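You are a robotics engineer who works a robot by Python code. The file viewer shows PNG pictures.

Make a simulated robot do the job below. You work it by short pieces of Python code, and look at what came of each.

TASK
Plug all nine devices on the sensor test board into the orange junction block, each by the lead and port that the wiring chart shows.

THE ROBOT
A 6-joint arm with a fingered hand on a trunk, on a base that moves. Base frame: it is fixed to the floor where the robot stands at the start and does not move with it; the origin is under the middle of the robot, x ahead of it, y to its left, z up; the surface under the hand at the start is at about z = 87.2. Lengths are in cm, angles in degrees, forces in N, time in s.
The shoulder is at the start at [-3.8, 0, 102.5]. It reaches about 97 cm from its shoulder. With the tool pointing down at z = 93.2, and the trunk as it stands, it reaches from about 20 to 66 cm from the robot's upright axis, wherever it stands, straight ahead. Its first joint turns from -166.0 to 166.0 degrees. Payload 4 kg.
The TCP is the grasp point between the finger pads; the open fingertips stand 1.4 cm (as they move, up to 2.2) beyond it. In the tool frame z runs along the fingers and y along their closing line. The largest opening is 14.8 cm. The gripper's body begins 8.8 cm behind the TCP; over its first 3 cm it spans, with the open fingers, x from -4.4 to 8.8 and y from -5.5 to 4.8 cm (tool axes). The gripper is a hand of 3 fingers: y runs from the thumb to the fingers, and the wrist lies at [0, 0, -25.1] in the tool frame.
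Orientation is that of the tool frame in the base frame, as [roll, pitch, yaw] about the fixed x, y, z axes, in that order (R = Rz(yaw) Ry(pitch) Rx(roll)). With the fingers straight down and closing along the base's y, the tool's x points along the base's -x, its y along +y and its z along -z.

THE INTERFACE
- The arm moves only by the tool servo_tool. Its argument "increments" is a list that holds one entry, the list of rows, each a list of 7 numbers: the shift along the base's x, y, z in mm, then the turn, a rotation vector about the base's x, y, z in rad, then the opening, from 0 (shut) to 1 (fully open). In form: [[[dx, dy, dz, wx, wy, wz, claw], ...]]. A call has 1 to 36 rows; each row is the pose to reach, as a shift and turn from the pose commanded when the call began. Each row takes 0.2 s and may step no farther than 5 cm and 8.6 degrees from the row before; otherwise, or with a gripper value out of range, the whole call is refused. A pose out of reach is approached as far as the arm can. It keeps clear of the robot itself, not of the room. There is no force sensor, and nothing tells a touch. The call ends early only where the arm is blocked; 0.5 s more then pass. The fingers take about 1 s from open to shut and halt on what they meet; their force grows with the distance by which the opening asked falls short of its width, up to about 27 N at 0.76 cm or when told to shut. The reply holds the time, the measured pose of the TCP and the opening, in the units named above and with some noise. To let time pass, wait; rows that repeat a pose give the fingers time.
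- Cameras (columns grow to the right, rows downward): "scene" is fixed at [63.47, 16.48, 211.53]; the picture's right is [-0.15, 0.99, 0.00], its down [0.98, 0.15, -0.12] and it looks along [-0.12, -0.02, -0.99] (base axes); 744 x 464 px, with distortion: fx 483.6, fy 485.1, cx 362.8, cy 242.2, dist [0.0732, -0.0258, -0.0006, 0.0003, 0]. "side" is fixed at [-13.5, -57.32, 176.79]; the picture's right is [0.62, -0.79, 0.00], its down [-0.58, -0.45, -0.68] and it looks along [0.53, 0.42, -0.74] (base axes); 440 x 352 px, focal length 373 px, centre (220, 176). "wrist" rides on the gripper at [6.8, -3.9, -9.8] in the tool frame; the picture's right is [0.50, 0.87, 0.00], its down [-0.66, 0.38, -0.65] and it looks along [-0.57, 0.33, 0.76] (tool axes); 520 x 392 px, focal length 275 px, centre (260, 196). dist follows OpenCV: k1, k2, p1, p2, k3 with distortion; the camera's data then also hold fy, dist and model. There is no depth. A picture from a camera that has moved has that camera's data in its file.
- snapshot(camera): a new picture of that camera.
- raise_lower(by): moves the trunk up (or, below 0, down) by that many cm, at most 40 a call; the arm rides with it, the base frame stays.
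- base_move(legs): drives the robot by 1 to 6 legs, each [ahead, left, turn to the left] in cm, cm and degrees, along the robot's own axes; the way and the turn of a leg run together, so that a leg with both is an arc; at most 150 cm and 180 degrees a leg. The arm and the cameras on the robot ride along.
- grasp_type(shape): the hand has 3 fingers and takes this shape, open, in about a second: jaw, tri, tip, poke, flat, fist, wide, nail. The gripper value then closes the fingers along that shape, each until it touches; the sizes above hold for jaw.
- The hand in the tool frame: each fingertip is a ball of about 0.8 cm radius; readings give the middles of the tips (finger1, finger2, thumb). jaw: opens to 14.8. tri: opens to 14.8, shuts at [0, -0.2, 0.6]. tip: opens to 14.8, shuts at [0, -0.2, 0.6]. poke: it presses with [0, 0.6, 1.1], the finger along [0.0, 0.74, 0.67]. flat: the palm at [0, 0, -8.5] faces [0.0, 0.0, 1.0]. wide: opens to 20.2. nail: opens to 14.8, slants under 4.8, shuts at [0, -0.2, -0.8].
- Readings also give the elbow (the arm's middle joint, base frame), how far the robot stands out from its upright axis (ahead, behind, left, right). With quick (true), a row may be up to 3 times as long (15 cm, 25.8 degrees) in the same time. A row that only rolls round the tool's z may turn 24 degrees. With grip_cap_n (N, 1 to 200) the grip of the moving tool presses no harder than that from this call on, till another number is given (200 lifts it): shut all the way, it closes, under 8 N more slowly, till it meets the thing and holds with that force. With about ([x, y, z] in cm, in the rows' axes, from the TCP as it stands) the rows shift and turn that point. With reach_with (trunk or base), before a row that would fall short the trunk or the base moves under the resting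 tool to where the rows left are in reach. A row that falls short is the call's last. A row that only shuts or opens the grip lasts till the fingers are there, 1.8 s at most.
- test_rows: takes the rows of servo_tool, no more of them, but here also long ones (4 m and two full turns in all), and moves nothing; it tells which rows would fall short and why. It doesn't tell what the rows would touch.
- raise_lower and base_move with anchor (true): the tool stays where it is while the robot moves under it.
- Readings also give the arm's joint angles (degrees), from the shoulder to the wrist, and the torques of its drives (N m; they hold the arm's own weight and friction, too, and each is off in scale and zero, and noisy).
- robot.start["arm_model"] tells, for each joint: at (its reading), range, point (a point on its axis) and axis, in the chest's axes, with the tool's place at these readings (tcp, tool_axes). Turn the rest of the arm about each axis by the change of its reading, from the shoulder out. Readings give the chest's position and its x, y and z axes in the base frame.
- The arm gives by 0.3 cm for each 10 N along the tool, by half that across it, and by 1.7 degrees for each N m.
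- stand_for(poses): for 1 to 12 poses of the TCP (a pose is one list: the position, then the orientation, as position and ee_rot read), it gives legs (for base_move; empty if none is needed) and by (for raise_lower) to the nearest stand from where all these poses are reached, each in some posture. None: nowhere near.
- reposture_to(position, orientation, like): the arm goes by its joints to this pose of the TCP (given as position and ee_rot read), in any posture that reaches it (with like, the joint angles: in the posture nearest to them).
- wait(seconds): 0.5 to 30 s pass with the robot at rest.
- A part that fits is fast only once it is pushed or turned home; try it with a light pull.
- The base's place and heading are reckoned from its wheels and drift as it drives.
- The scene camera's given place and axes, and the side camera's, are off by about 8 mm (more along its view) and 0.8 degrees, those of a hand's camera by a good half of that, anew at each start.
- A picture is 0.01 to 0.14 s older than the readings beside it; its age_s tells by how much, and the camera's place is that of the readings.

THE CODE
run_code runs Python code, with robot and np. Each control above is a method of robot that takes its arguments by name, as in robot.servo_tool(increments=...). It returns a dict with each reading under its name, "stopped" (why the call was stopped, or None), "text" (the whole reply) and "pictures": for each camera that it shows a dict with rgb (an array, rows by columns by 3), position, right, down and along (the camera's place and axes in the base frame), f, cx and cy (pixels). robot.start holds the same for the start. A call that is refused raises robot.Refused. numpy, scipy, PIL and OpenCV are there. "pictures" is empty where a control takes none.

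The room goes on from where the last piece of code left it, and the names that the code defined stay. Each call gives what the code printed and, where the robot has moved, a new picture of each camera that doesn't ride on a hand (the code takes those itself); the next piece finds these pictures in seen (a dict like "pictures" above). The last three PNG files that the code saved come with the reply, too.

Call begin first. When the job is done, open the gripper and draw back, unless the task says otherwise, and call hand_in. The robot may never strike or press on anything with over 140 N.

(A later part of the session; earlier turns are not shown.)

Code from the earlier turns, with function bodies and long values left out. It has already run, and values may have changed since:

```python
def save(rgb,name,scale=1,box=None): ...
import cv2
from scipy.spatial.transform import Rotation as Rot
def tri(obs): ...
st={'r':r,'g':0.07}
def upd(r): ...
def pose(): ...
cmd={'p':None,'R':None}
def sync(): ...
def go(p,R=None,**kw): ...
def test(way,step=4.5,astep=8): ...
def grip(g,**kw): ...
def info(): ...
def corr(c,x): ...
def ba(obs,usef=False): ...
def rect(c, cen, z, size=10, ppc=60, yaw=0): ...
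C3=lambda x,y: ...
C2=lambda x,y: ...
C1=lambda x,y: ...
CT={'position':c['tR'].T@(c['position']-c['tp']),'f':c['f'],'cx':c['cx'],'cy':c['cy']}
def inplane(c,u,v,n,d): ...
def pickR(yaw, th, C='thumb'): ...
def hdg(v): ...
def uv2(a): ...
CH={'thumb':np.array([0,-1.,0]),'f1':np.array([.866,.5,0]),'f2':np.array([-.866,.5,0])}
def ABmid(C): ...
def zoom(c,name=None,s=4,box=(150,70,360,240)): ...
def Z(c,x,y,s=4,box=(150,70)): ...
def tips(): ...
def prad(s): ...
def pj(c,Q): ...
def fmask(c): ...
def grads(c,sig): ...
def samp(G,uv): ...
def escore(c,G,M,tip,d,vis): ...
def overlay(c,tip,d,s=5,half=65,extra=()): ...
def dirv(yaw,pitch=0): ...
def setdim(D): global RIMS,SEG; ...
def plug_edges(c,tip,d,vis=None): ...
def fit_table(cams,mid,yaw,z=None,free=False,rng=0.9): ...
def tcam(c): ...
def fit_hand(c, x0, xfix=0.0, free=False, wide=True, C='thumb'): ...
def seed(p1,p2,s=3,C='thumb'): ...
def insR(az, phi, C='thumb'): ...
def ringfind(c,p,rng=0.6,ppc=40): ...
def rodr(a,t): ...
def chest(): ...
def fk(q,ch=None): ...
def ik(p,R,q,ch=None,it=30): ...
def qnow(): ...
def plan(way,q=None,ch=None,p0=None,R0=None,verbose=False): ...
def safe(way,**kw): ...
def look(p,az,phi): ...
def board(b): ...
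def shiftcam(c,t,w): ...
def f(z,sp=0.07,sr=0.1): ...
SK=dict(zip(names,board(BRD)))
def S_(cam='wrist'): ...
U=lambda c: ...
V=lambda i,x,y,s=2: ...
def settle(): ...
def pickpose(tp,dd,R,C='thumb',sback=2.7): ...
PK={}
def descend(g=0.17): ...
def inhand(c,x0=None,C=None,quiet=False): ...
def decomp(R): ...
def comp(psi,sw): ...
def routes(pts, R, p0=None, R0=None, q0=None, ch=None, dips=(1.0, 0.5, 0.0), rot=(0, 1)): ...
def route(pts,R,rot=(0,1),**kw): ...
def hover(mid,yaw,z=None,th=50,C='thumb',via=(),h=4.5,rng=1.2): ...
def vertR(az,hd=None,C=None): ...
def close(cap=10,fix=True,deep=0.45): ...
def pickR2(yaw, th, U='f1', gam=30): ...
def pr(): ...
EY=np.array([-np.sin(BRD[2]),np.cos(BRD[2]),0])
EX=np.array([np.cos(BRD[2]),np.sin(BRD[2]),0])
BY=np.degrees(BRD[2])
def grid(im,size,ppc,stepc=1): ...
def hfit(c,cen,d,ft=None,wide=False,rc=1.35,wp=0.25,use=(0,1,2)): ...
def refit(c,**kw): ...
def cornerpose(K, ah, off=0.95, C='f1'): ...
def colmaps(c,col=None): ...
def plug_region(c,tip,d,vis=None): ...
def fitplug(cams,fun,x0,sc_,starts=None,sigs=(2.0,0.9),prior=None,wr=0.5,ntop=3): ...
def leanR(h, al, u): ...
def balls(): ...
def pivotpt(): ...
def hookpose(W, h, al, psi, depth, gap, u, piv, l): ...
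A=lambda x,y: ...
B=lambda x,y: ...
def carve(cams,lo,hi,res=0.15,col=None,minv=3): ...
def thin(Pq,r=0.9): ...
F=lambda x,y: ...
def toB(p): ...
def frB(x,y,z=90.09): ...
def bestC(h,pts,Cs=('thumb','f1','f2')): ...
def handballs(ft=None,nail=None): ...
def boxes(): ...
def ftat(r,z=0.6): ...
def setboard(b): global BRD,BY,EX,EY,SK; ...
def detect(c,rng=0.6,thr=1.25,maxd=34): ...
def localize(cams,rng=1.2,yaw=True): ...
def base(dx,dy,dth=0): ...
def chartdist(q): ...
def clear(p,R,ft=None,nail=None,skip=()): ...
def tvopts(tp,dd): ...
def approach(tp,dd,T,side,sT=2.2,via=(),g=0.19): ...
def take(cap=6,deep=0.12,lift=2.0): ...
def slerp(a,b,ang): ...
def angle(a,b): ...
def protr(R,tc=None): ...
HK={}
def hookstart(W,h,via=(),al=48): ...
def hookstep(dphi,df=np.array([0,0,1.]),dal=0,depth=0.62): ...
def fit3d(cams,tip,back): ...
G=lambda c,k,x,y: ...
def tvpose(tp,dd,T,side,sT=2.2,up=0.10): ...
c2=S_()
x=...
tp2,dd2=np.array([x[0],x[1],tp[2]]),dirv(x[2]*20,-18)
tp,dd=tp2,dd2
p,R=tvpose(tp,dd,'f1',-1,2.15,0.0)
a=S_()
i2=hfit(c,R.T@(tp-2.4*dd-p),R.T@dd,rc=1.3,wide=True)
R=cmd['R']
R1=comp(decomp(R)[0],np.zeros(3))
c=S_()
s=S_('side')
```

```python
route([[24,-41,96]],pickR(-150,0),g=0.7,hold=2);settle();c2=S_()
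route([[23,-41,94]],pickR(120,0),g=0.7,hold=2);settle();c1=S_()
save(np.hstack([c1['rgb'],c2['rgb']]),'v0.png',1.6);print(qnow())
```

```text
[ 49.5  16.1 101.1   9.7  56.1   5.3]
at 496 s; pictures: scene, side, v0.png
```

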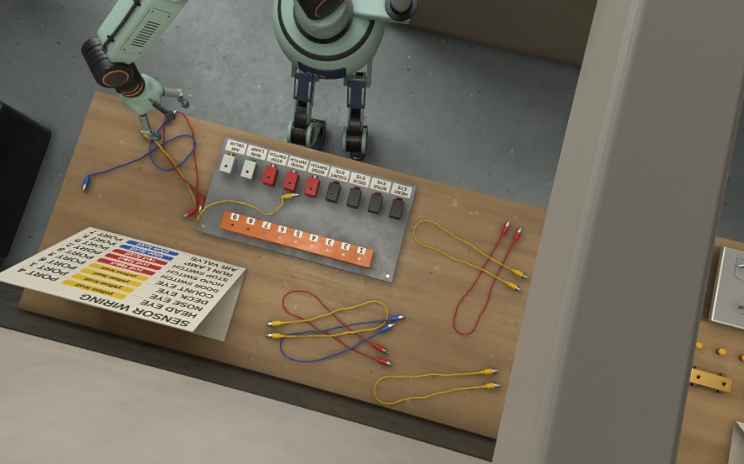

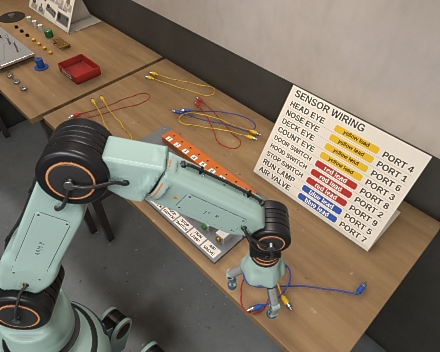

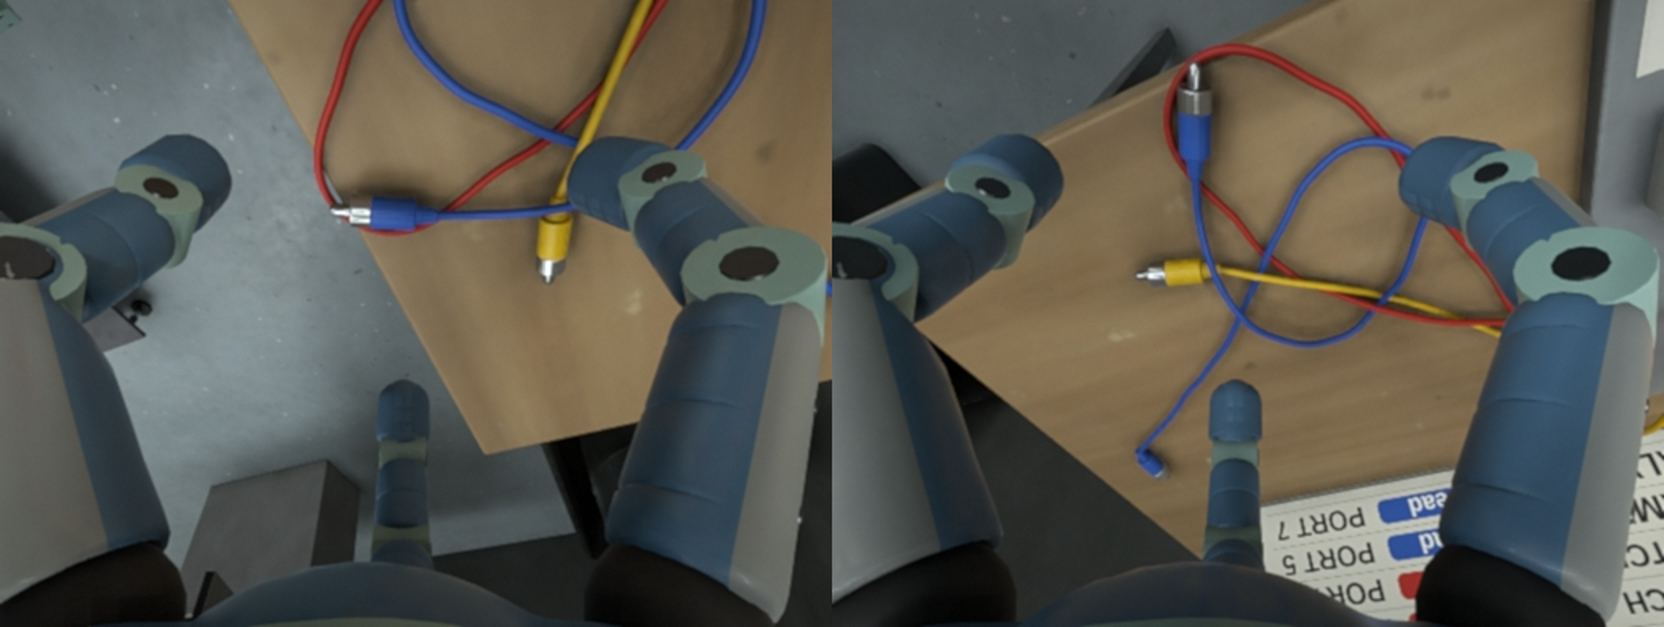

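```python
G=lambda c,k,x,y:(c,(x-832*k+.5)/1.6-.5,(y+.5)/1.6-.5)
t_,e1_=tri([G(c1,0,333,212),G(c2,1,1194,64)]);r_,e2_=tri([G(c1,0,438,215),G(c2,1,1195,180)])
tp,dd,s=fit3d([c1,c2],t_,r_);print(t_,r_,tp,dd,hdg(dd),s)
tp[2]=(tp-2.2*dd)[2];dd=uv2(hdg(dd));tvopts(tp,dd)
i1=approach(tp,dd,'thumb',1,2.3)
save(i1,'v0.png')
```

```text
[ 19.55 -40.34  87.  ] [ 23.4  -42.83  86.96] [ 19.47 -40.27  86.83] [-0.83  0.55 -0.02] 146.29516292589955 0.7532245737256225
f1 1 cam az 148 (11.78, 'board', 12) (-124, np.float64(127.0))
f1 -1 cam az -32 (11.46, 'board', 5) (56, np.float64(-54.0))
f2 1 cam az -92 (11.07, 'AIR', 22) (-4, np.float64(7.0))
f2 -1 cam az 88 (11.46, 'board', 12) no route
thumb 1 cam az 28 (11.78, 'board', 5) (116, np.float64(-113.0))
thumb -1 cam az -152 (11.46, 'board', 19) (-64, np.float64(66.0))
2.5cm [ 19.27 -40.36  86.86] 146.3 0.79
low [ 19.27 -40.3   86.86] 146.9 0.75 off [0.01 0.08 0.  ] err [-0.06 -0.06  0.04]
at 505 s; pictures: scene, side, v0.png
```

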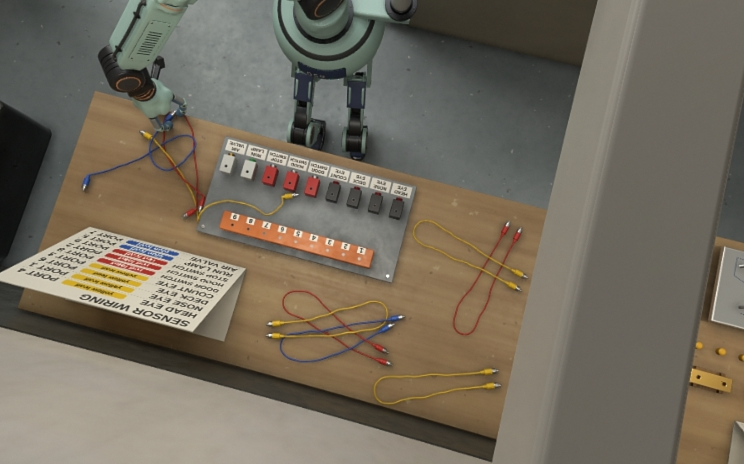

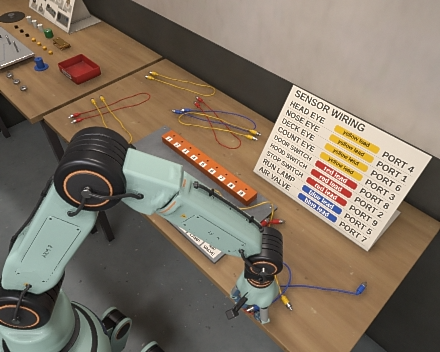

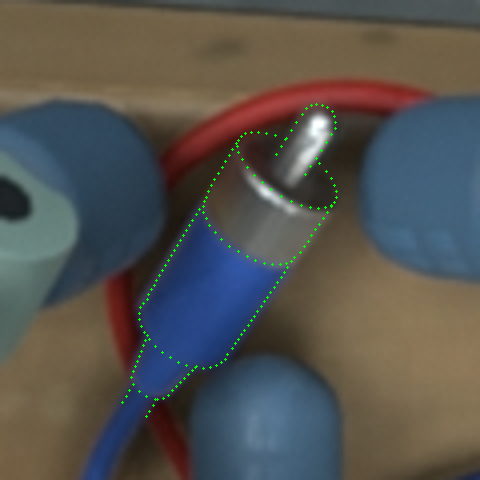

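```python
i2=take(deep=0.1)
save(np.hstack([i2,cv2.resize(S_()['rgb'],(637,480))]),'v0.png')
```

```text
[-0.08 -0.01  0.04] [[2.01, 1.04, 0.6], [-1.86, 1.03, 0.58], [0.04, -2.28, 0.61]] [0.89 0.9  0.86] [-19.64, 0.49, -2.42, -0.15] 2.87
[-0.11 -0.06  0.07] [[1.31, 0.93, 0.58], [-1.24, 0.82, 0.55], [-0.05, -1.72, 0.66]] [0.93 0.96 0.85] [-19.06, 0.7, -1.73, 0.24] 1.54
[ 0.08  0.14 -0.07] [[1.22, 0.98, 0.49], [-0.87, 0.67, 0.55], [-0.01, -1.6, 0.68]] [2.99 2.92 2.78] [-20.52, 1.16, -3.47, -0.18] 1.34
hfit tip [1.73 0.07 0.68] dir [ 0.97  0.23 -0.06] phi 93.5 score 0.66 dist [1.36 1.21 1.24] s [0.28 2.38 2.07]
at 509 s; pictures: scene, side, v0.png
```

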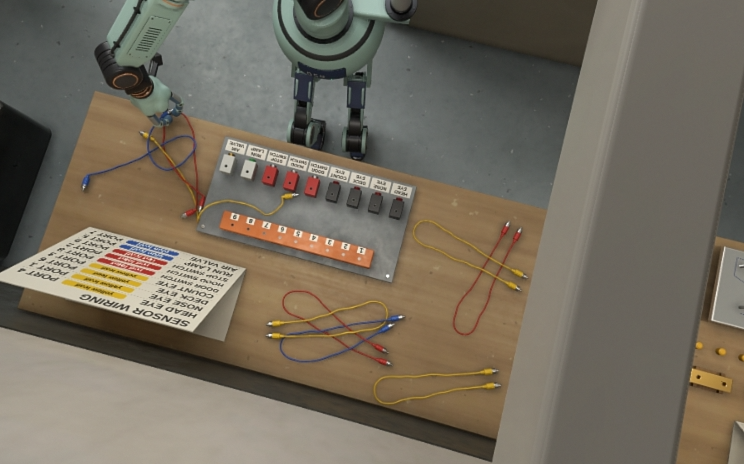

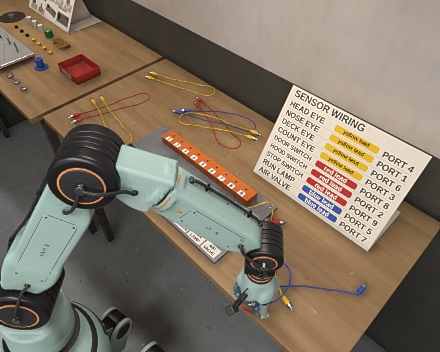

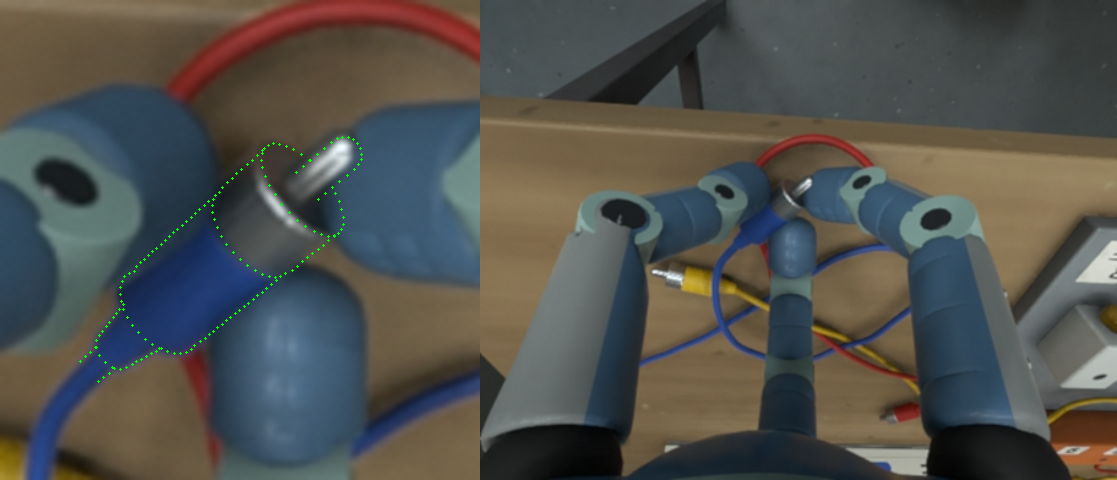

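```python
def corners():
    # apex, heading of the face to the right and to the left as seen looking into the block
    return {'n9':(SK['p9']-3.1*EX-3.1*EY,BY,BY+90),'n1':(SK['p1']-3.1*EX+3.1*EY,BY-90,BY),
            'f9':(SK['p9']+1.5*EX-3.1*EY,BY+90,BY+180),'f1':(SK['p1']+1.5*EX+3.1*EY,BY+180,BY+270)}
CN={}
def cframe(T,side):
    # tool-frame unit vectors: a toward the plug's rear, l toward the two fingers
    R=pickR(90*side,0,T);return R.T@np.array([-1.,0,0]),-CH[T]
def cpose(q,tau):
    K,hr,hl=corners()[CN['k']];T,side=PK['T'],PK['side'];a,l=cframe(T,side)
    ah=hl if side>0 else hr
    R=leanR(ah,tau,a);return K-R@q,R
def ridgept(tip,d,sc=4.15,lap=-0.15):
    a,l=cframe(PK['T'],PK['side']);r=-d;n=np.array([-(r@[0,0,1.]),r@a]);n/=np.linalg.norm(n)   # underside normal in (a,z)
    n3=a*n[0]+np.array([0,0,1.])*n[1];q=tip+sc*r+n3*0.38
    return q+l*(lap-q@l)
def lost(): 
    ft=np.array(st['r']['fingertips']);return np.mean([np.linalg.norm(ft[i]-ft[i-1]) for i in range(3)])<1.75
def cornerstart(k,via=(),**kw):
    CN.clear();CN['k']=k;q=ridgept(PK['htp'],PK['hd']);p,R=cpose(q,0)
    route(list(via)+[p+[0,0,4]],R,step=2.5,**kw);go(p+[0,0,1.0],R,hold=2,step=1);settle();c=S_();CN['c']=c
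    if lost(): raise RuntimeError('plug lost')
    localize([c],0.7,yaw=False)
    return refit(c,rc=1.3,wide=True)
def cornerstep(dphi,df=np.array([0,0,1.]),sc=4.15):
    piv,l=pivotpt();d2=slerp(PK['hd'],df,dphi);tip2=piv+l*d2;q=ridgept(tip2,d2,sc)
    a,_=cframe(PK['T'],PK['side']);ok=False
    for back in (0,0.1,0.2,0.3,0.45,0.6):
        for tau in (0,5,10,15,20,25):
            if tau<CN.get('tau',0): continue
            p,R=cpose(q+a*back,tau);cl=clear(p,R)
            if cl[0]>=-0.08: ok=True;break
        if ok: break
    if not ok: raise RuntimeError(f'no room {cl}')
    CN['tau']=tau
    go(p,R,hold=2,step=0.25,astep=3);c=S_();CN['c']=c
    if lost(): raise RuntimeError('plug lost')
    im=hfit(c,piv+(l-2.4)*d2,d2,rc=1.3,wide=True)
    print('   ridge a %.2f z %.2f'%(q@a+back,q[2]),'tau',tau,cl,'err',pose()[0]-cmd['p'],st['r']['fingertips'])
    return im
i1=cornerstart('n9',via=[cmd['p']+[0,0,6],[32,-34,103],[44,-24,99]])
save(np.hstack([i1,cv2.resize(CN['c']['rgb'],(637,480))]),'v0.png')
```

```text
board shift [-0.22  0.13] yaw 0.00 n 2 res med 0.02 max 0.02
hfit tip [ 1.5  -0.15  0.51] dir [ 0.94  0.14 -0.3 ] phi 107.7 score 0.59 dist [1.4  1.41 1.23] s [0.21 2.01 1.59]
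at 521 s; pictures: scene, side, v0.png
```

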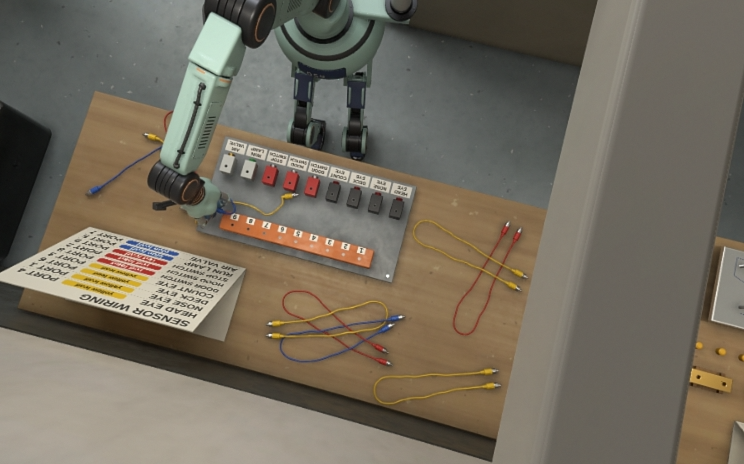

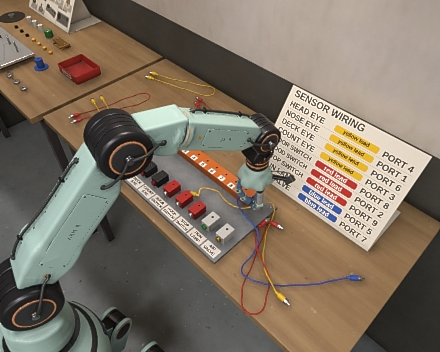

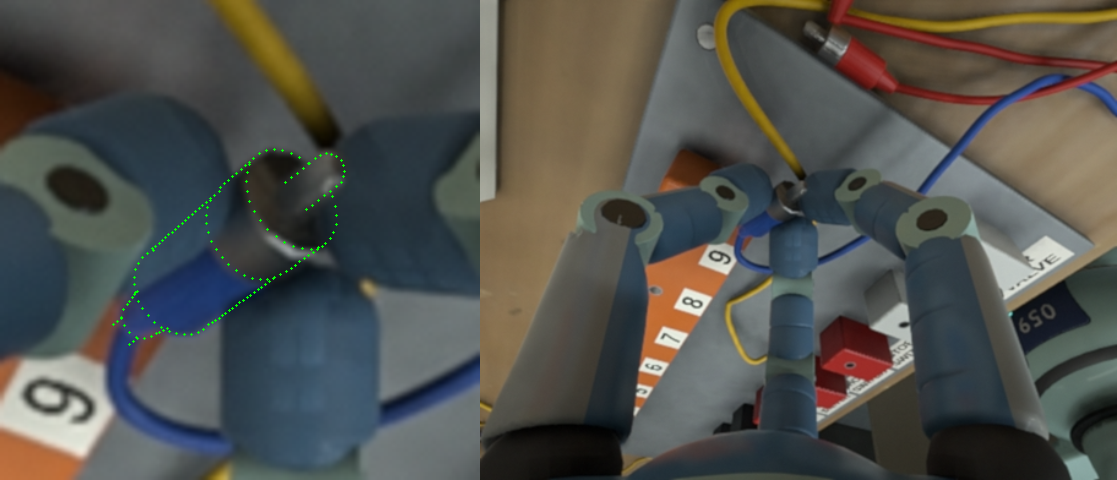

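```python
ims=[]
try:
    for k in range(4): ims.append(cornerstep(17))
except RuntimeError as ex: print(ex);ims.append(zoom(CN['c'],s=4,box=(190,110,310,230)))
save(np.hstack(ims),'v0.png')
```

```text
hfit tip [ 1.46 -0.15  1.23] dir [0.98 0.17 0.07] phi 85.9 score 0.60 dist [1.5  1.38 1.25] s [0.35 2.01 1.69]
   ridge a 2.55 z 1.31 tau 0 (1.35, 'block', 7) err [-0.08  0.1   0.05] [[0.98, 0.88, 0.47], [-0.66, 0.65, 0.32], [0.02, -1.52, 0.55]]
hfit tip [ 1.22 -0.24  1.96] dir [0.84 0.14 0.52] phi 58.7 score 0.53 dist [1.57 1.47 1.06] s [1.04 2.29 1.94]
   ridge a 2.59 z 0.48 tau 0 (0.99, 'block', 8) err [-0.07 -0.05 -0.07] [[0.88, 0.55, 0.29], [-0.7, 0.84, 0.37], [-0.01, -1.42, 0.56]]
hfit tip [ 0.83 -0.16  2.34] dir [0.72 0.1  0.69] phi 46.7 score 0.51 dist [1.49 1.39 1.17] s [1.53 2.26 1.97]
   ridge a 2.11 z -0.49 tau 0 (0.49, 'block', 8) err [-0.09 -0.23  0.24] [[0.61, 0.3, 0.27], [-0.61, 0.93, 0.4], [-0.08, -1.33, 0.59]]
hfit tip [0.31 0.04 2.57] dir [0.45 0.19 0.87] phi 29.2 score 0.53 dist [1.46 1.33 1.12] s [1.92 2.14 2.17]
   ridge a 1.98 z -0.72 tau 0 (0.5, 'block', 8) err [-0.1  -0.33  0.42] [[0.59, 0.25, 0.18], [-0.61, 0.93, 0.4], [-0.08, -1.33, 0.59]]
at 529 s; pictures: scene, side, v0.png
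```

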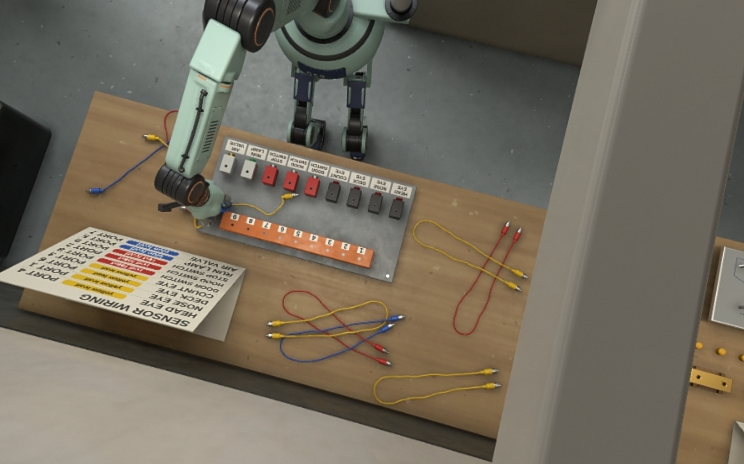

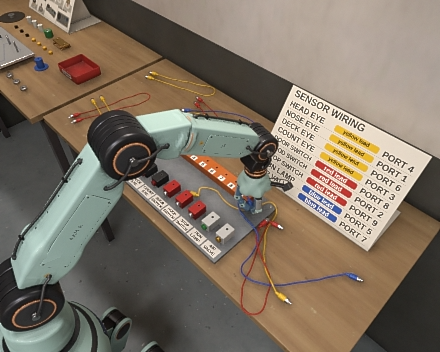

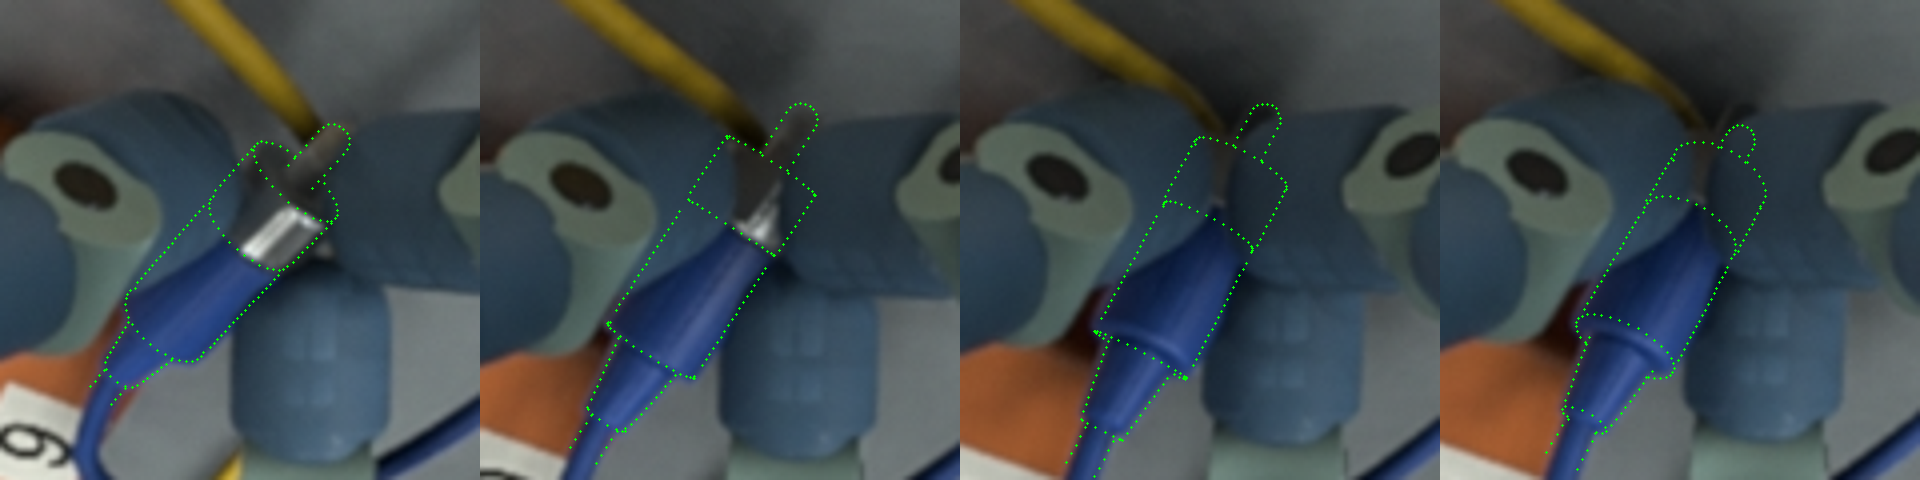

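```python
a_,l_=cframe(PK['T'],PK['side']);ims=[]
for ar,zr,lap in [(1.85,-0.3,-0.2),(1.45,-0.25,-0.2),(1.15,-0.2,-0.2),(0.95,-0.2,-0.2)]:
    p,R=cpose(a_*ar+l_*lap+[0,0,zr],0);cl=clear(p,R)
    go(p,R,hold=2,step=0.2);c=S_();print(cl,pose()[0]-cmd['p'],st['r']['fingertips'])
    ims.append(refit(c,rc=1.3,wide=True))
    if lost(): break
save(np.hstack(ims),'v0.png')
```

```text
(0.5, 'block', 8) [ 0.04 -0.3   0.08] [[0.59, 0.25, 0.18], [-0.53, 0.85, 0.38], [0.01, -1.36, 0.61]]
hfit tip [0.43 0.05 2.61] dir [0.46 0.2  0.86] phi 30.3 score 0.52 dist [1.43 1.29 1.14] s [1.99 2.21 2.2 ]
(0.39, 'block', 8) [ 0.03 -0.55  0.09] [[0.8, 0.31, 0.32], [-0.44, 0.95, 0.35], [-0.05, -1.48, 0.7]]
hfit tip [ 1.05 -0.19  2.53] dir [0.62 0.13 0.78] phi 39.1 score 0.53 dist [1.39 1.48 1.05] s [1.81 2.47 2.26]
(0.24, 'block', 15) [ 0.06 -0.55  0.11] [[1.12, 0.32, 0.42], [-0.36, 0.78, 0.24], [0.01, -1.57, 0.75]]
hfit tip [ 1.42 -0.25  2.48] dir [0.68 0.1  0.73] phi 43.5 score 0.55 dist [1.4  1.33 1.1 ] s [1.64 2.73 2.35]
(0.07, 'block', 15) [ 0.06 -0.6   0.13] [[1.2, 0.24, 0.45], [-0.2, 0.78, 0.21], [0.01, -1.57, 0.75]]
hfit tip [ 1.6  -0.23  2.58] dir [0.7  0.09 0.71] phi 44.7 score 0.55 dist [1.37 1.34 1.11] s [1.75 2.85 2.54]
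at 534 s; pictures: scene, side, v0.png
```

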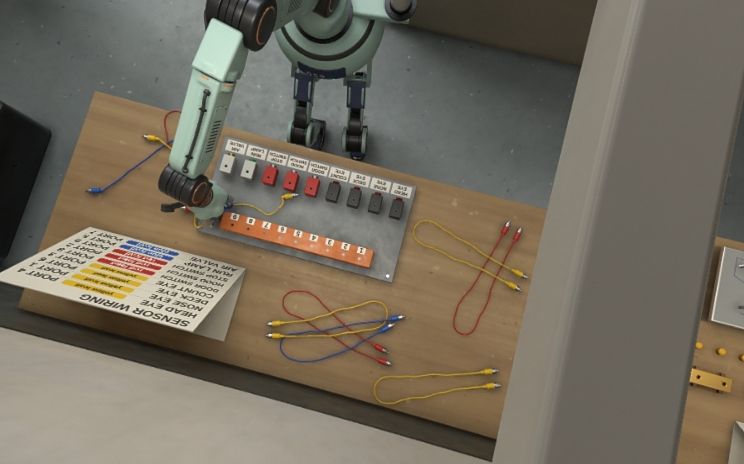

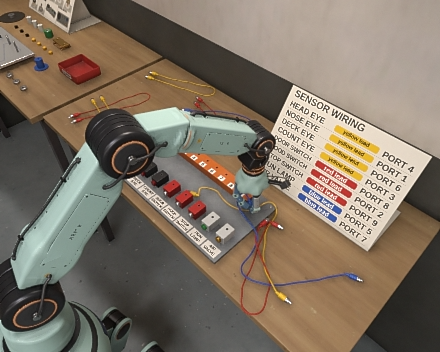

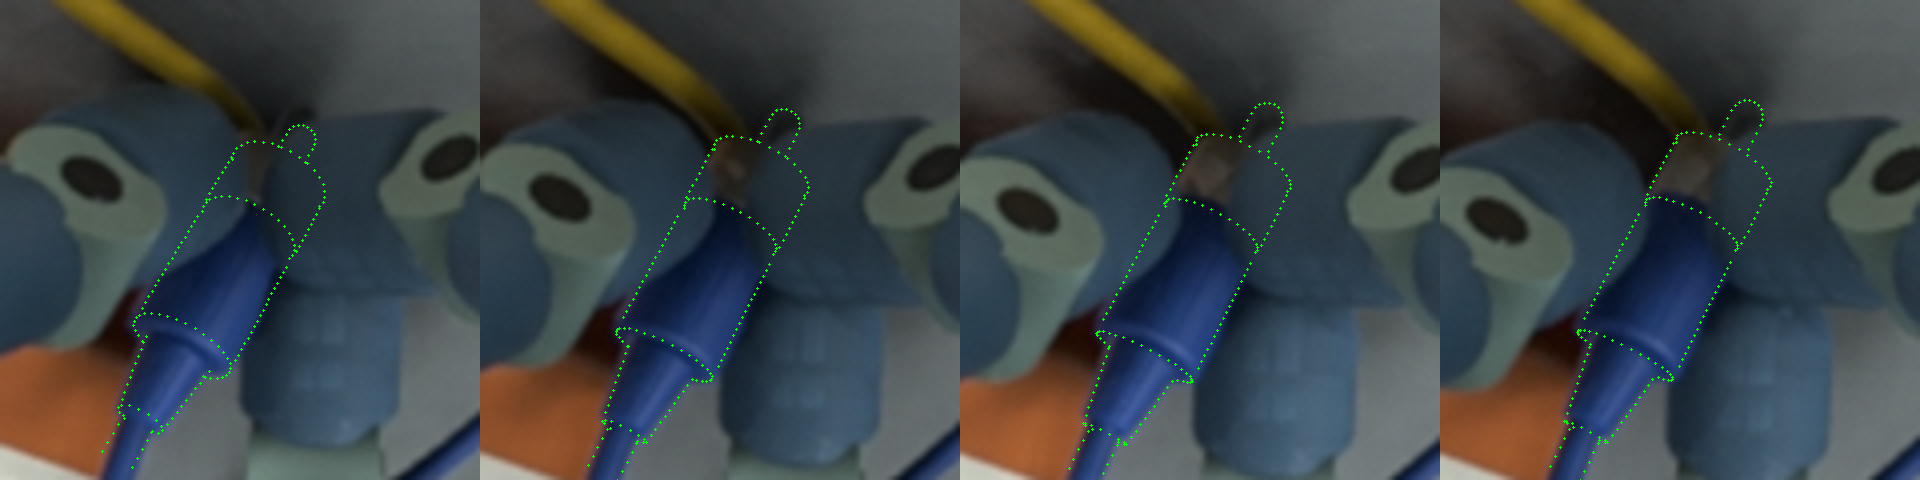

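```python
ims=[]
grip(0,grip_cap_n=1.5);settle();c=S_();print(pose()[0]-cmd['p'],st['r']['fingertips'],st['r']['joint torques']);ims.append(refit(c,rc=1.4,wide=True))
grip(0,grip_cap_n=5);settle();c=S_();print(pose()[0]-cmd['p'],st['r']['fingertips'],st['r']['joint torques']);ims.append(refit(c,rc=1.3,wide=True))
p,R=cpose(a_*1.9+l_*-0.2+[0,0,-0.2],0);go(p,R,hold=2,step=0.2);c=S_();print(pose()[0]-cmd['p'],st['r']['fingertips'],st['r']['joint torques']);ims.append(refit(c,rc=1.3,wide=True))
upd(robot.wait(seconds=4));c=S_();print(st['r']['fingertips']);ims.append(refit(c,rc=1.3,wide=True))
save(np.hstack(ims),'v0.png')
```

```text
[-0.04 -0.14  0.1 ] [[1.45, 0.6, 0.52], [-0.88, 0.7, 0.52], [0.01, -1.57, 0.75]] [-3.77, -22.7, 0.98, -0.9, 1.75, 0.57, -0.04]
hfit tip [ 1.8  -0.18  2.63] dir [0.58 0.1  0.81] phi 36.3 score 0.59 dist [1.36 1.52 1.18] s [1.82 3.17 2.7 ]
[-0.08 -0.28  0.04] [[1.45, 0.6, 0.52], [-0.66, 0.72, 0.51], [0.06, -1.48, 0.69]] [-3.55, -22.95, 0.57, -1.4, 1.69, 0.4, -0.05]
hfit tip [ 1.79 -0.23  2.57] dir [0.57 0.07 0.82] phi 35.2 score 0.59 dist [1.31 1.42 1.13] s [1.81 3.02 2.61]
[-0.04  0.2   0.14] [[1.34, 0.72, 0.48], [-0.76, 0.81, 0.44], [0.02, -1.44, 0.58]] [0.11, -23.99, 0.51, -2.68, -0.36, -0.01, 0.01]
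hfit tip [ 1.6  -0.19  2.56] dir [0.55 0.06 0.83] phi 33.9 score 0.57 dist [1.39 1.42 1.12] s [1.82 3.01 2.6 ]
[[1.34, 0.72, 0.48], [-0.76, 0.81, 0.44], [0.02, -1.44, 0.58]]
hfit tip [ 1.62 -0.19  2.55] dir [0.56 0.06 0.83] phi 34.4 score 0.57 dist [1.38 1.41 1.12] s [1.81 3.01 2.59]
at 544 s; pictures: scene, side, v0.png
```

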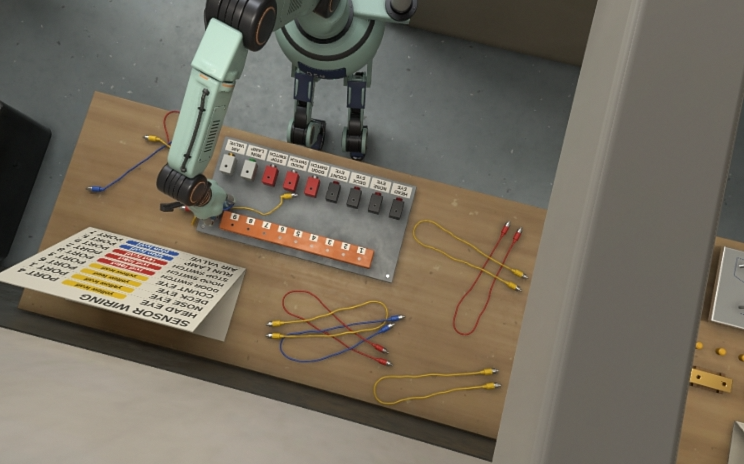

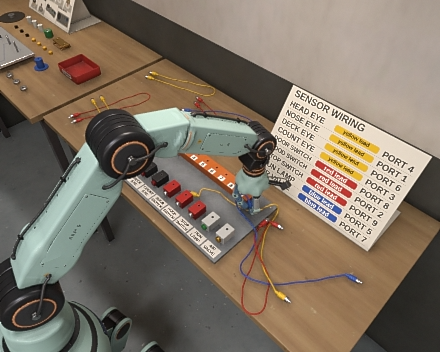

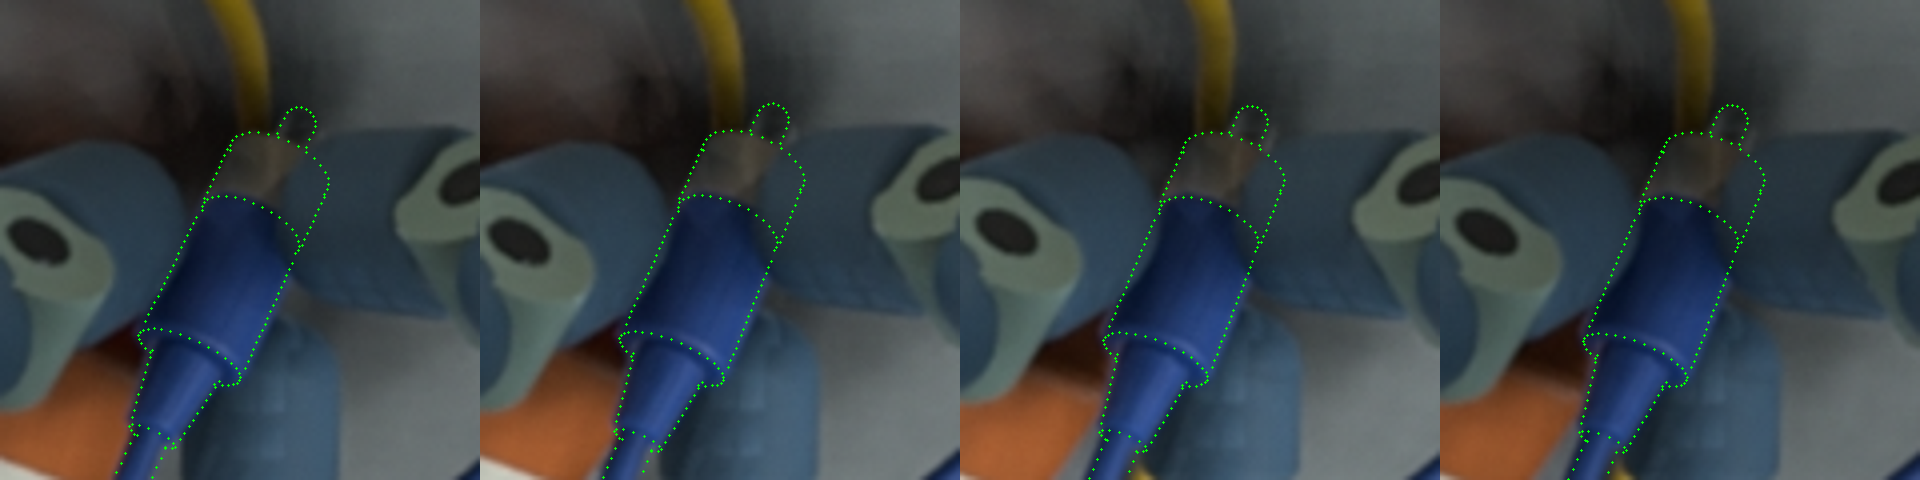

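```python
go(cmd['p']+[0,0,5],step=1)
def hookstart(W,h,via=(),al=0,df=np.array([0,0,1.])):
    u=(PK['hd']-df)[:2];R=leanR(h,al,u)
    def pp(): 
        dep=min(0.62,protr(R)-0.08);return W-uv2(h)*(0.2+0.45)-[0,0,dep-0.2]-R@(PK['htp']-0.2*PK['hd']),dep
    p,dep=pp()
    route(list(via)+[p+[0,0,3]],R,step=2.5);go(p+[0,0,1.2],R,hold=2,step=1);settle();c=S_()
    if lost(): raise RuntimeError('plug lost')
    im=refit(c,rc=1.3,wide=True);p,dep=pp()
    print('depth %.2f'%dep,clear(p,R),[(n,(q-SK[n])[:2]) for n,q,s in detect(c)])
    HK.clear();HK.update(W=W,h=h,al=al,u=u,p=p,R=R,dep=dep,c=c)
    return im
i1=hookstart(frB(1.5,-14.7),BY+180)
save(np.hstack([i1,cv2.resize(HK['c']['rgb'],(637,480))]),'v0.png');print(qnow())
```

```text
hfit tip [1.13 0.09 2.95] dir [0.42 0.14 0.9 ] phi 26.5 score 0.58 dist [1.36 1.3  1.1 ] s [2.2  2.95 2.79]
depth 0.62 (1.2, 'block', 0) [('p3', array([0.02, 0.17])), ('p4', array([0.  , 0.13])), ('p5', array([-0.01,  0.11])), ('p6', array([-0.04,  0.08])), ('p7', array([-0.04,  0.05])), ('p8', array([-0.05,  0.03])), ('p9', array([-0.06,  0.01]))]
[  11.3   36.9   60.     2.2   72.7 -100.7]
at 557 s; pictures: scene, side, v0.png
```

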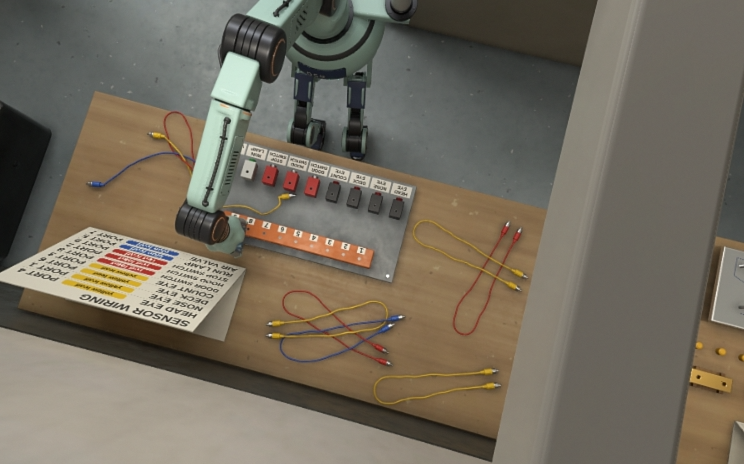

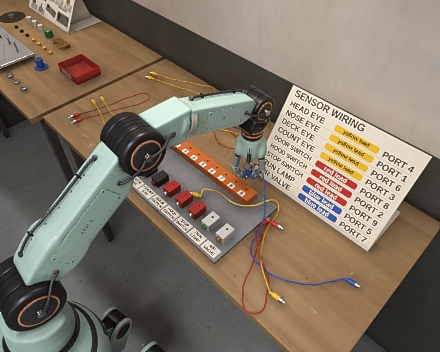

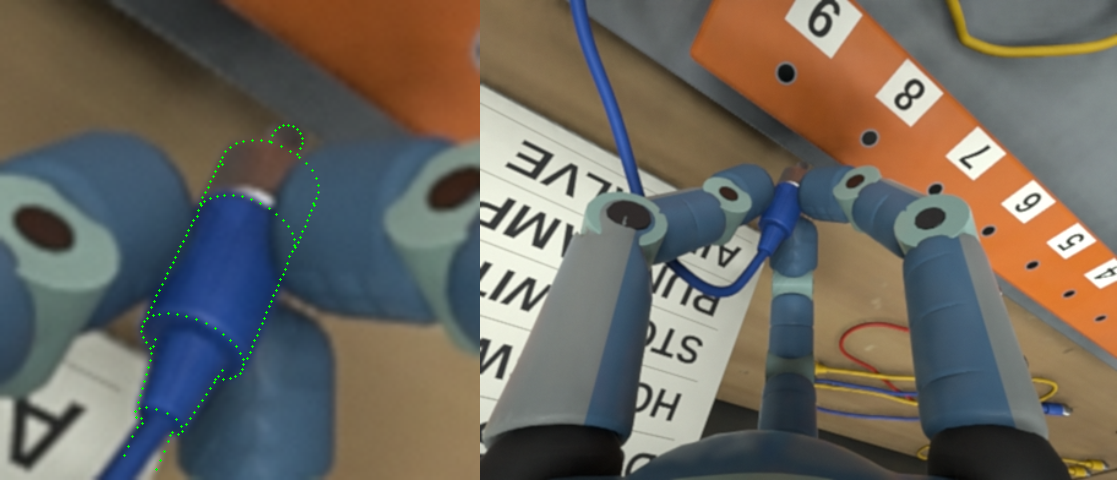

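```python
def hookstep(dphi,df=np.array([0,0,1.]),dal=0,depth=0.62):
    W,h=HK['W'],HK['h'];piv,l=pivotpt();d2=slerp(PK['hd'],df,dphi);tc=piv+(l-0.2)*d2
    al=HK['al']-dal;R=leanR(h,al,HK['u']);dep=min(depth,protr(R,tc)-0.03)
    tw=W-uv2(h)*0.2-[0,0,dep-0.2]
    p=tw-R@tc;cl=clear(p,R)
    if cl[0]<-0.1: raise RuntimeError(f'clearance {cl}')
    go(p,R,hold=2,step=0.25,astep=3);HK['al']=al;c=S_();HK['c']=c
    if lost(): raise RuntimeError('plug lost')
    im=hfit(c,piv+(l-2.4)*d2,d2,rc=1.35,wide=True)
    pp,RR=pose();t=pp+RR@(PK['htp']-0.2*PK['hd']);dw=RR@PK['hd']
    print('   al',al,'dep %.2f'%dep,'tip to wall %.2f below top %.2f'%((W-t)@uv2(h)-0.2,W[2]-t[2]+0.2),'world dir',dw,'err',pp-cmd['p'],st['r']['fingertips'])
    return im
go(HK['p'],HK['R'],hold=1,step=0.4);grip(0,grip_cap_n=2.5)
df=np.array([0.14,-0.03,0.99]);df/=np.linalg.norm(df)
ims=[hookstep(10,df),hookstep(10,df)]
grip(0,grip_cap_n=12);go(cmd['p']-0.3*uv2(HK['h']),step=0.3);go(cmd['p']+[0,0,2],hold=2,step=1);c=S_();ims.append(refit(c,rc=1.25,wide=True));print(st['r']['fingertips'])
save(np.hstack(ims),'v0.png')
```

```text
hfit tip [ 0.5  -0.03  3.18] dir [0.2  0.09 0.98] phi 12.6 score 0.56 dist [1.3  1.33 1.21] s [2.39 2.78 2.61]
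   al 0 dep 0.62 tip to wall 0.22 below top 0.81 world dir [-0.2   0.1  -0.98] err [-0.02  0.03 -0.12] [[0.92, 0.66, 0.59], [-0.99, 0.65, 0.58], [0.03, -1.47, 0.74]]
hfit tip [ 0.15 -0.17  3.31] dir [0.08 0.04 1.  ] phi 5.4 score 0.53 dist [1.37 1.3  1.11] s [2.61 2.78 2.78]
   al 0 dep 0.62 tip to wall 0.21 below top 0.82 world dir [-0.08  0.05 -1.  ] err [ 0.04 -0.01 -0.11] [[0.92, 0.66, 0.59], [-0.99, 0.65, 0.58], [0.0, -1.39, 0.59]]
hfit tip [0.32 0.02 3.18] dir [0.13 0.1  0.99] phi 9.4 score 0.50 dist [1.27 1.26 1.08] s [2.55 2.74 2.6 ]
[[0.93, 0.59, 0.46], [-0.91, 0.66, 0.5], [0.03, -1.31, 0.72]]
at 567 s; pictures: scene, side, v0.png
```

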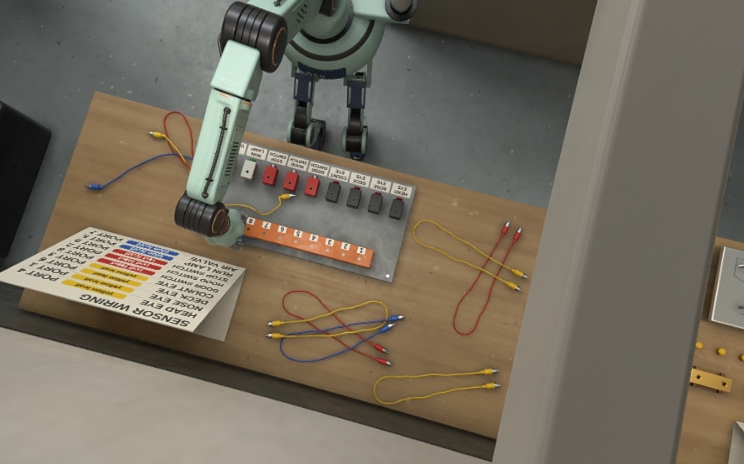

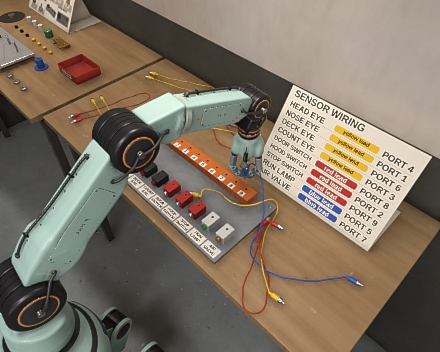

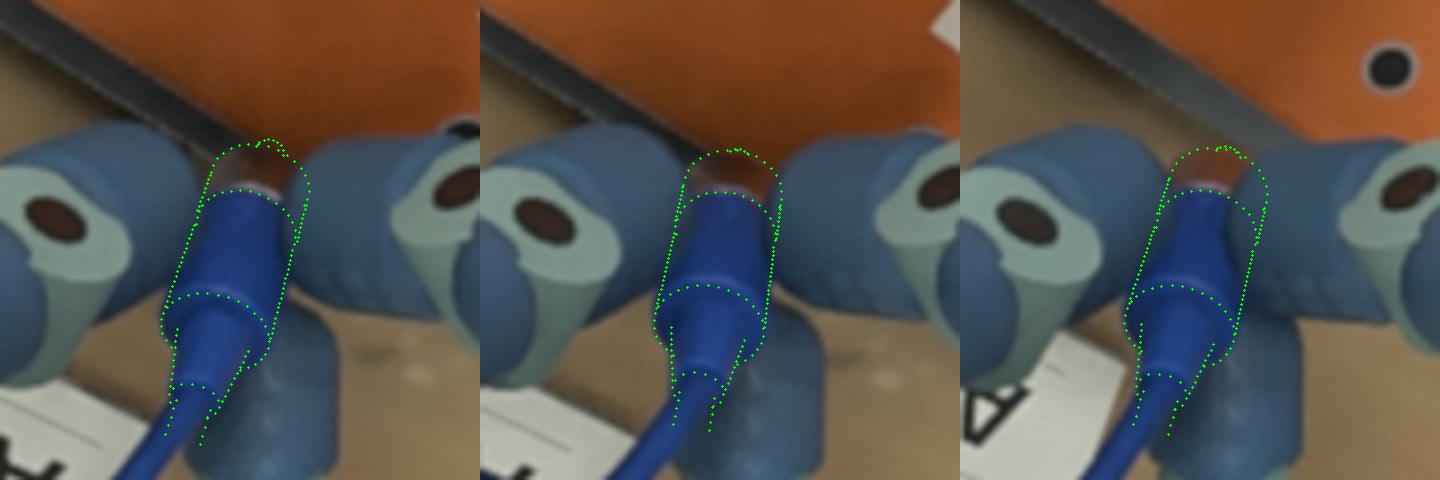

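```python
IN={}
def uprightR(R0,hd=None):
    hd=PK['hd'] if hd is None else hd;v=R0@hd;ax=np.cross(v,[0,0,-1.]);n=np.linalg.norm(ax)
    return Rot.from_rotvec(ax/max(n,1e-9)*np.arctan2(n,-v[2])).as_matrix()@R0
def sockhover(n,thumb,via=(),h=2.2):
    R=uprightR(pickR(thumb,0));p=SK[n]-R@PK['htp']
    route(list(via)+[p+[0,0,h+2]],R,step=2.5);go(p+[0,0,h],R,hold=2,step=1);settle();c=S_()
    if lost(): raise RuntimeError('plug lost')
    im=refit(c,rc=1.25,wide=True)
    q,s=ringfind(c,SK[n],0.7);print('socket',q-SK[n],round(s,2),[(m,(qq-SK[m])[:2]) for m,qq,ss in detect(c)])
    IN.clear();IN.update(n=n,q=q if s>1.2 else SK[n].copy(),R=uprightR(R),c=c)
    print(clear(IN['q']-[0,0,0.88]-IN['R']@PK['htp'],IN['R']))
    return im
def tipto(dz,off=(0,0),step=0.3,hold=2):
    R=IN['R'];p=IN['q']+[off[0],off[1],dz]-R@PK['htp'];go(p,R,hold=hold,step=step)
    e=pose()[0]-cmd['p'];print('dz %.2f'%dz,'err',e,'tq',st['r']['joint torques'][1],st['r']['joint torques'][3],st['r']['fingertips']);return e
def crop(c,s=4): return zoom(c,s=s,box=(195,105,315,225))
th0=decomp(cmd['R'])[0];print(th0)
i1=sockhover('AIR',th0,via=[cmd['p']+[0,0,3]])
ims=[i1]
for dz in (1.0,0.4,0.1,-0.1,-0.3):
    e=tipto(dz);
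    if dz in (0.4,-0.1,-0.3): ims.append(crop(S_()))
    if e[2]>0.22: break
save(np.hstack(ims),'v0.png')
```

```text
-91.36006293546926
hfit tip [ 0.29 -0.09  3.11] dir [0.08 0.09 0.99] phi 7.0 score 0.52 dist [1.25 1.31 1.  ] s [2.51 2.6  2.5 ]
socket [ 0.01 -0.03  0.  ] 1.66 [('p7', array([0.21, 0.  ])), ('p9', array([ 0.15, -0.07])), ('DOOR', array([0.12, 0.15])), ('HOOD', array([0.09, 0.09])), ('AIR', array([ 0.01, -0.03]))]
(0.82, 'AIR', 14)
dz 1.00 err [ 0.05 -0.03 -0.13] tq -18.36 -3.38 [[0.93, 0.59, 0.46], [-0.78, 0.67, 0.51], [0.03, -1.31, 0.72]]
dz 0.40 err [-0.07 -0.02 -0.17] tq -19.34 -2.96 [[0.93, 0.59, 0.46], [-0.78, 0.67, 0.51], [0.03, -1.31, 0.72]]
dz 0.10 err [-0.14 -0.12 -0.09] tq -17.69 -2.11 [[0.93, 0.59, 0.46], [-0.78, 0.67, 0.51], [0.03, -1.31, 0.72]]
dz -0.10 err [0.03 0.06 0.06] tq -16.27 -1.68 [[0.93, 0.59, 0.46], [-0.78, 0.67, 0.51], [0.03, -1.31, 0.72]]
dz -0.30 err [-0.14 -0.11  0.1 ] tq -15.31 -0.42 [[0.93, 0.59, 0.46], [-0.78, 0.67, 0.51], [0.03, -1.31, 0.72]]
at 581 s; pictures: scene, side, v0.png
```

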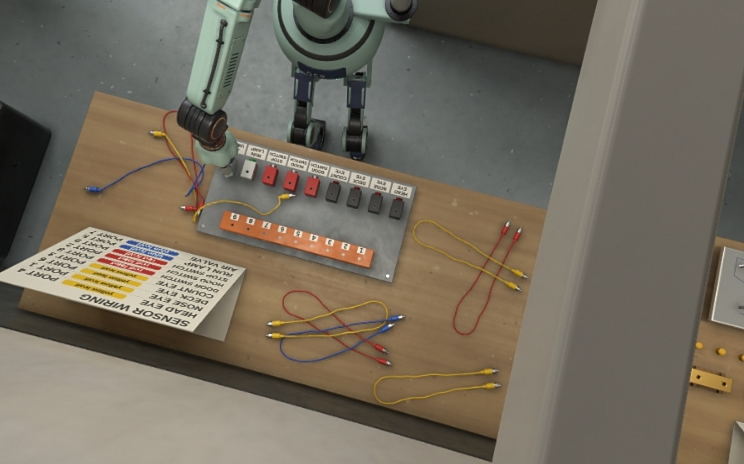

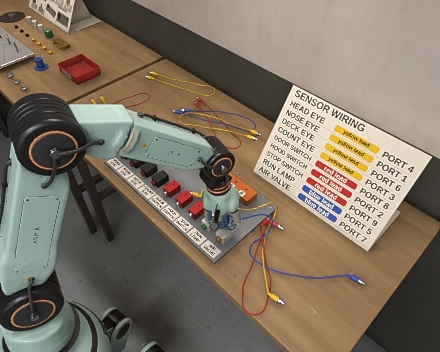

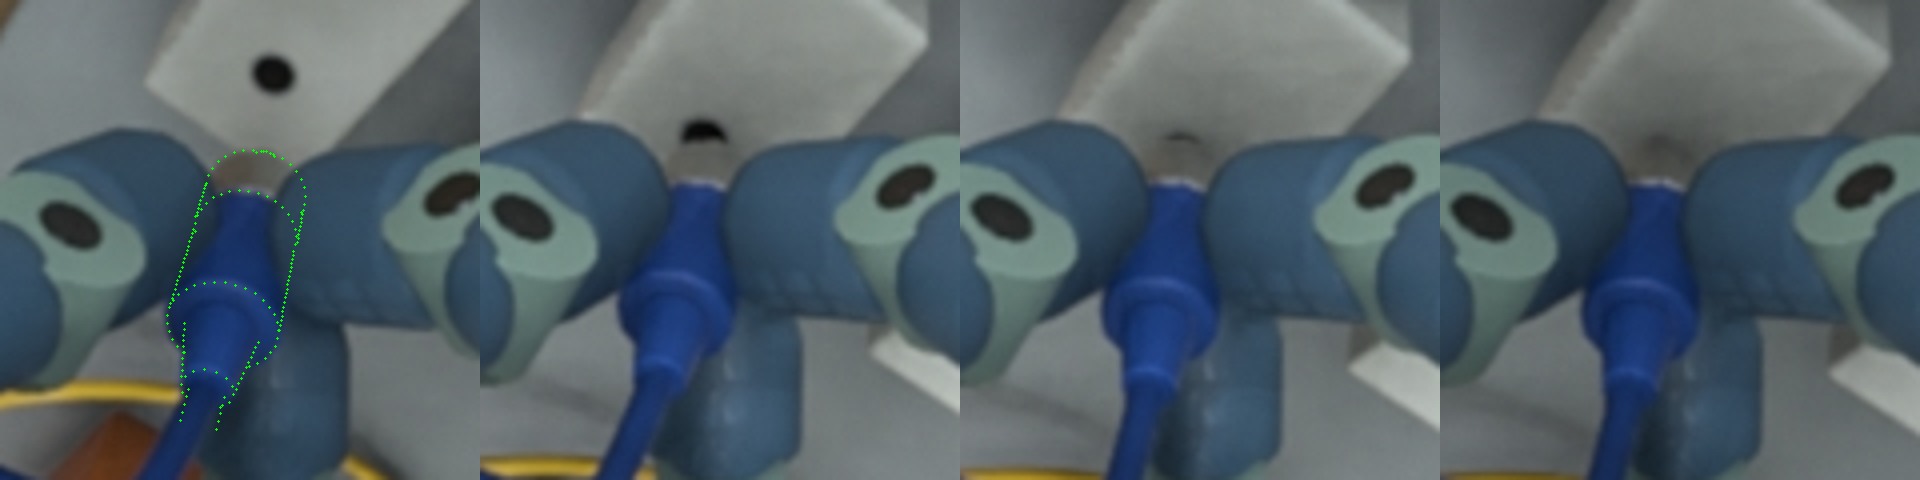

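```python
keep=(PK['htp'].copy(),PK['hd'].copy())
settle();c=S_();i1=refit(c,rc=1.2,wide=True)
dets=detect(c);print([(m,(qq-SK[m])[:2]) for m,qq,ss in dets])
pp,RR=pose();print('tip world - socket',pp+RR@PK['htp']-IN['q'],'old',pp+RR@keep[0]-IN['q'],'px',pj(CT,PK['htp']),pj(CT,keep[0]),pj(c,IN['q']))
save(np.hstack([i1,zoom(c,s=8,box=(220,120,280,180))]),'v0.png')
```

```text
hfit tip [ 0.35 -0.28  3.07] dir [0.1  0.02 0.99] phi 5.9 score 0.52 dist [1.24 1.33 0.98] s [2.52 2.64 2.39]
[('p7', array([ 0.23, -0.05])), ('p9', array([ 0.2 , -0.13])), ('DOOR', array([0.07, 0.06]))]
tip world - socket [-0.22 -0.3  -0.15] old [-0.15 -0.13 -0.2 ] px [251.23 140.06] [253.62 142.12] [251.63 145.38]
at 581 s; pictures: scene, side, v0.png
```

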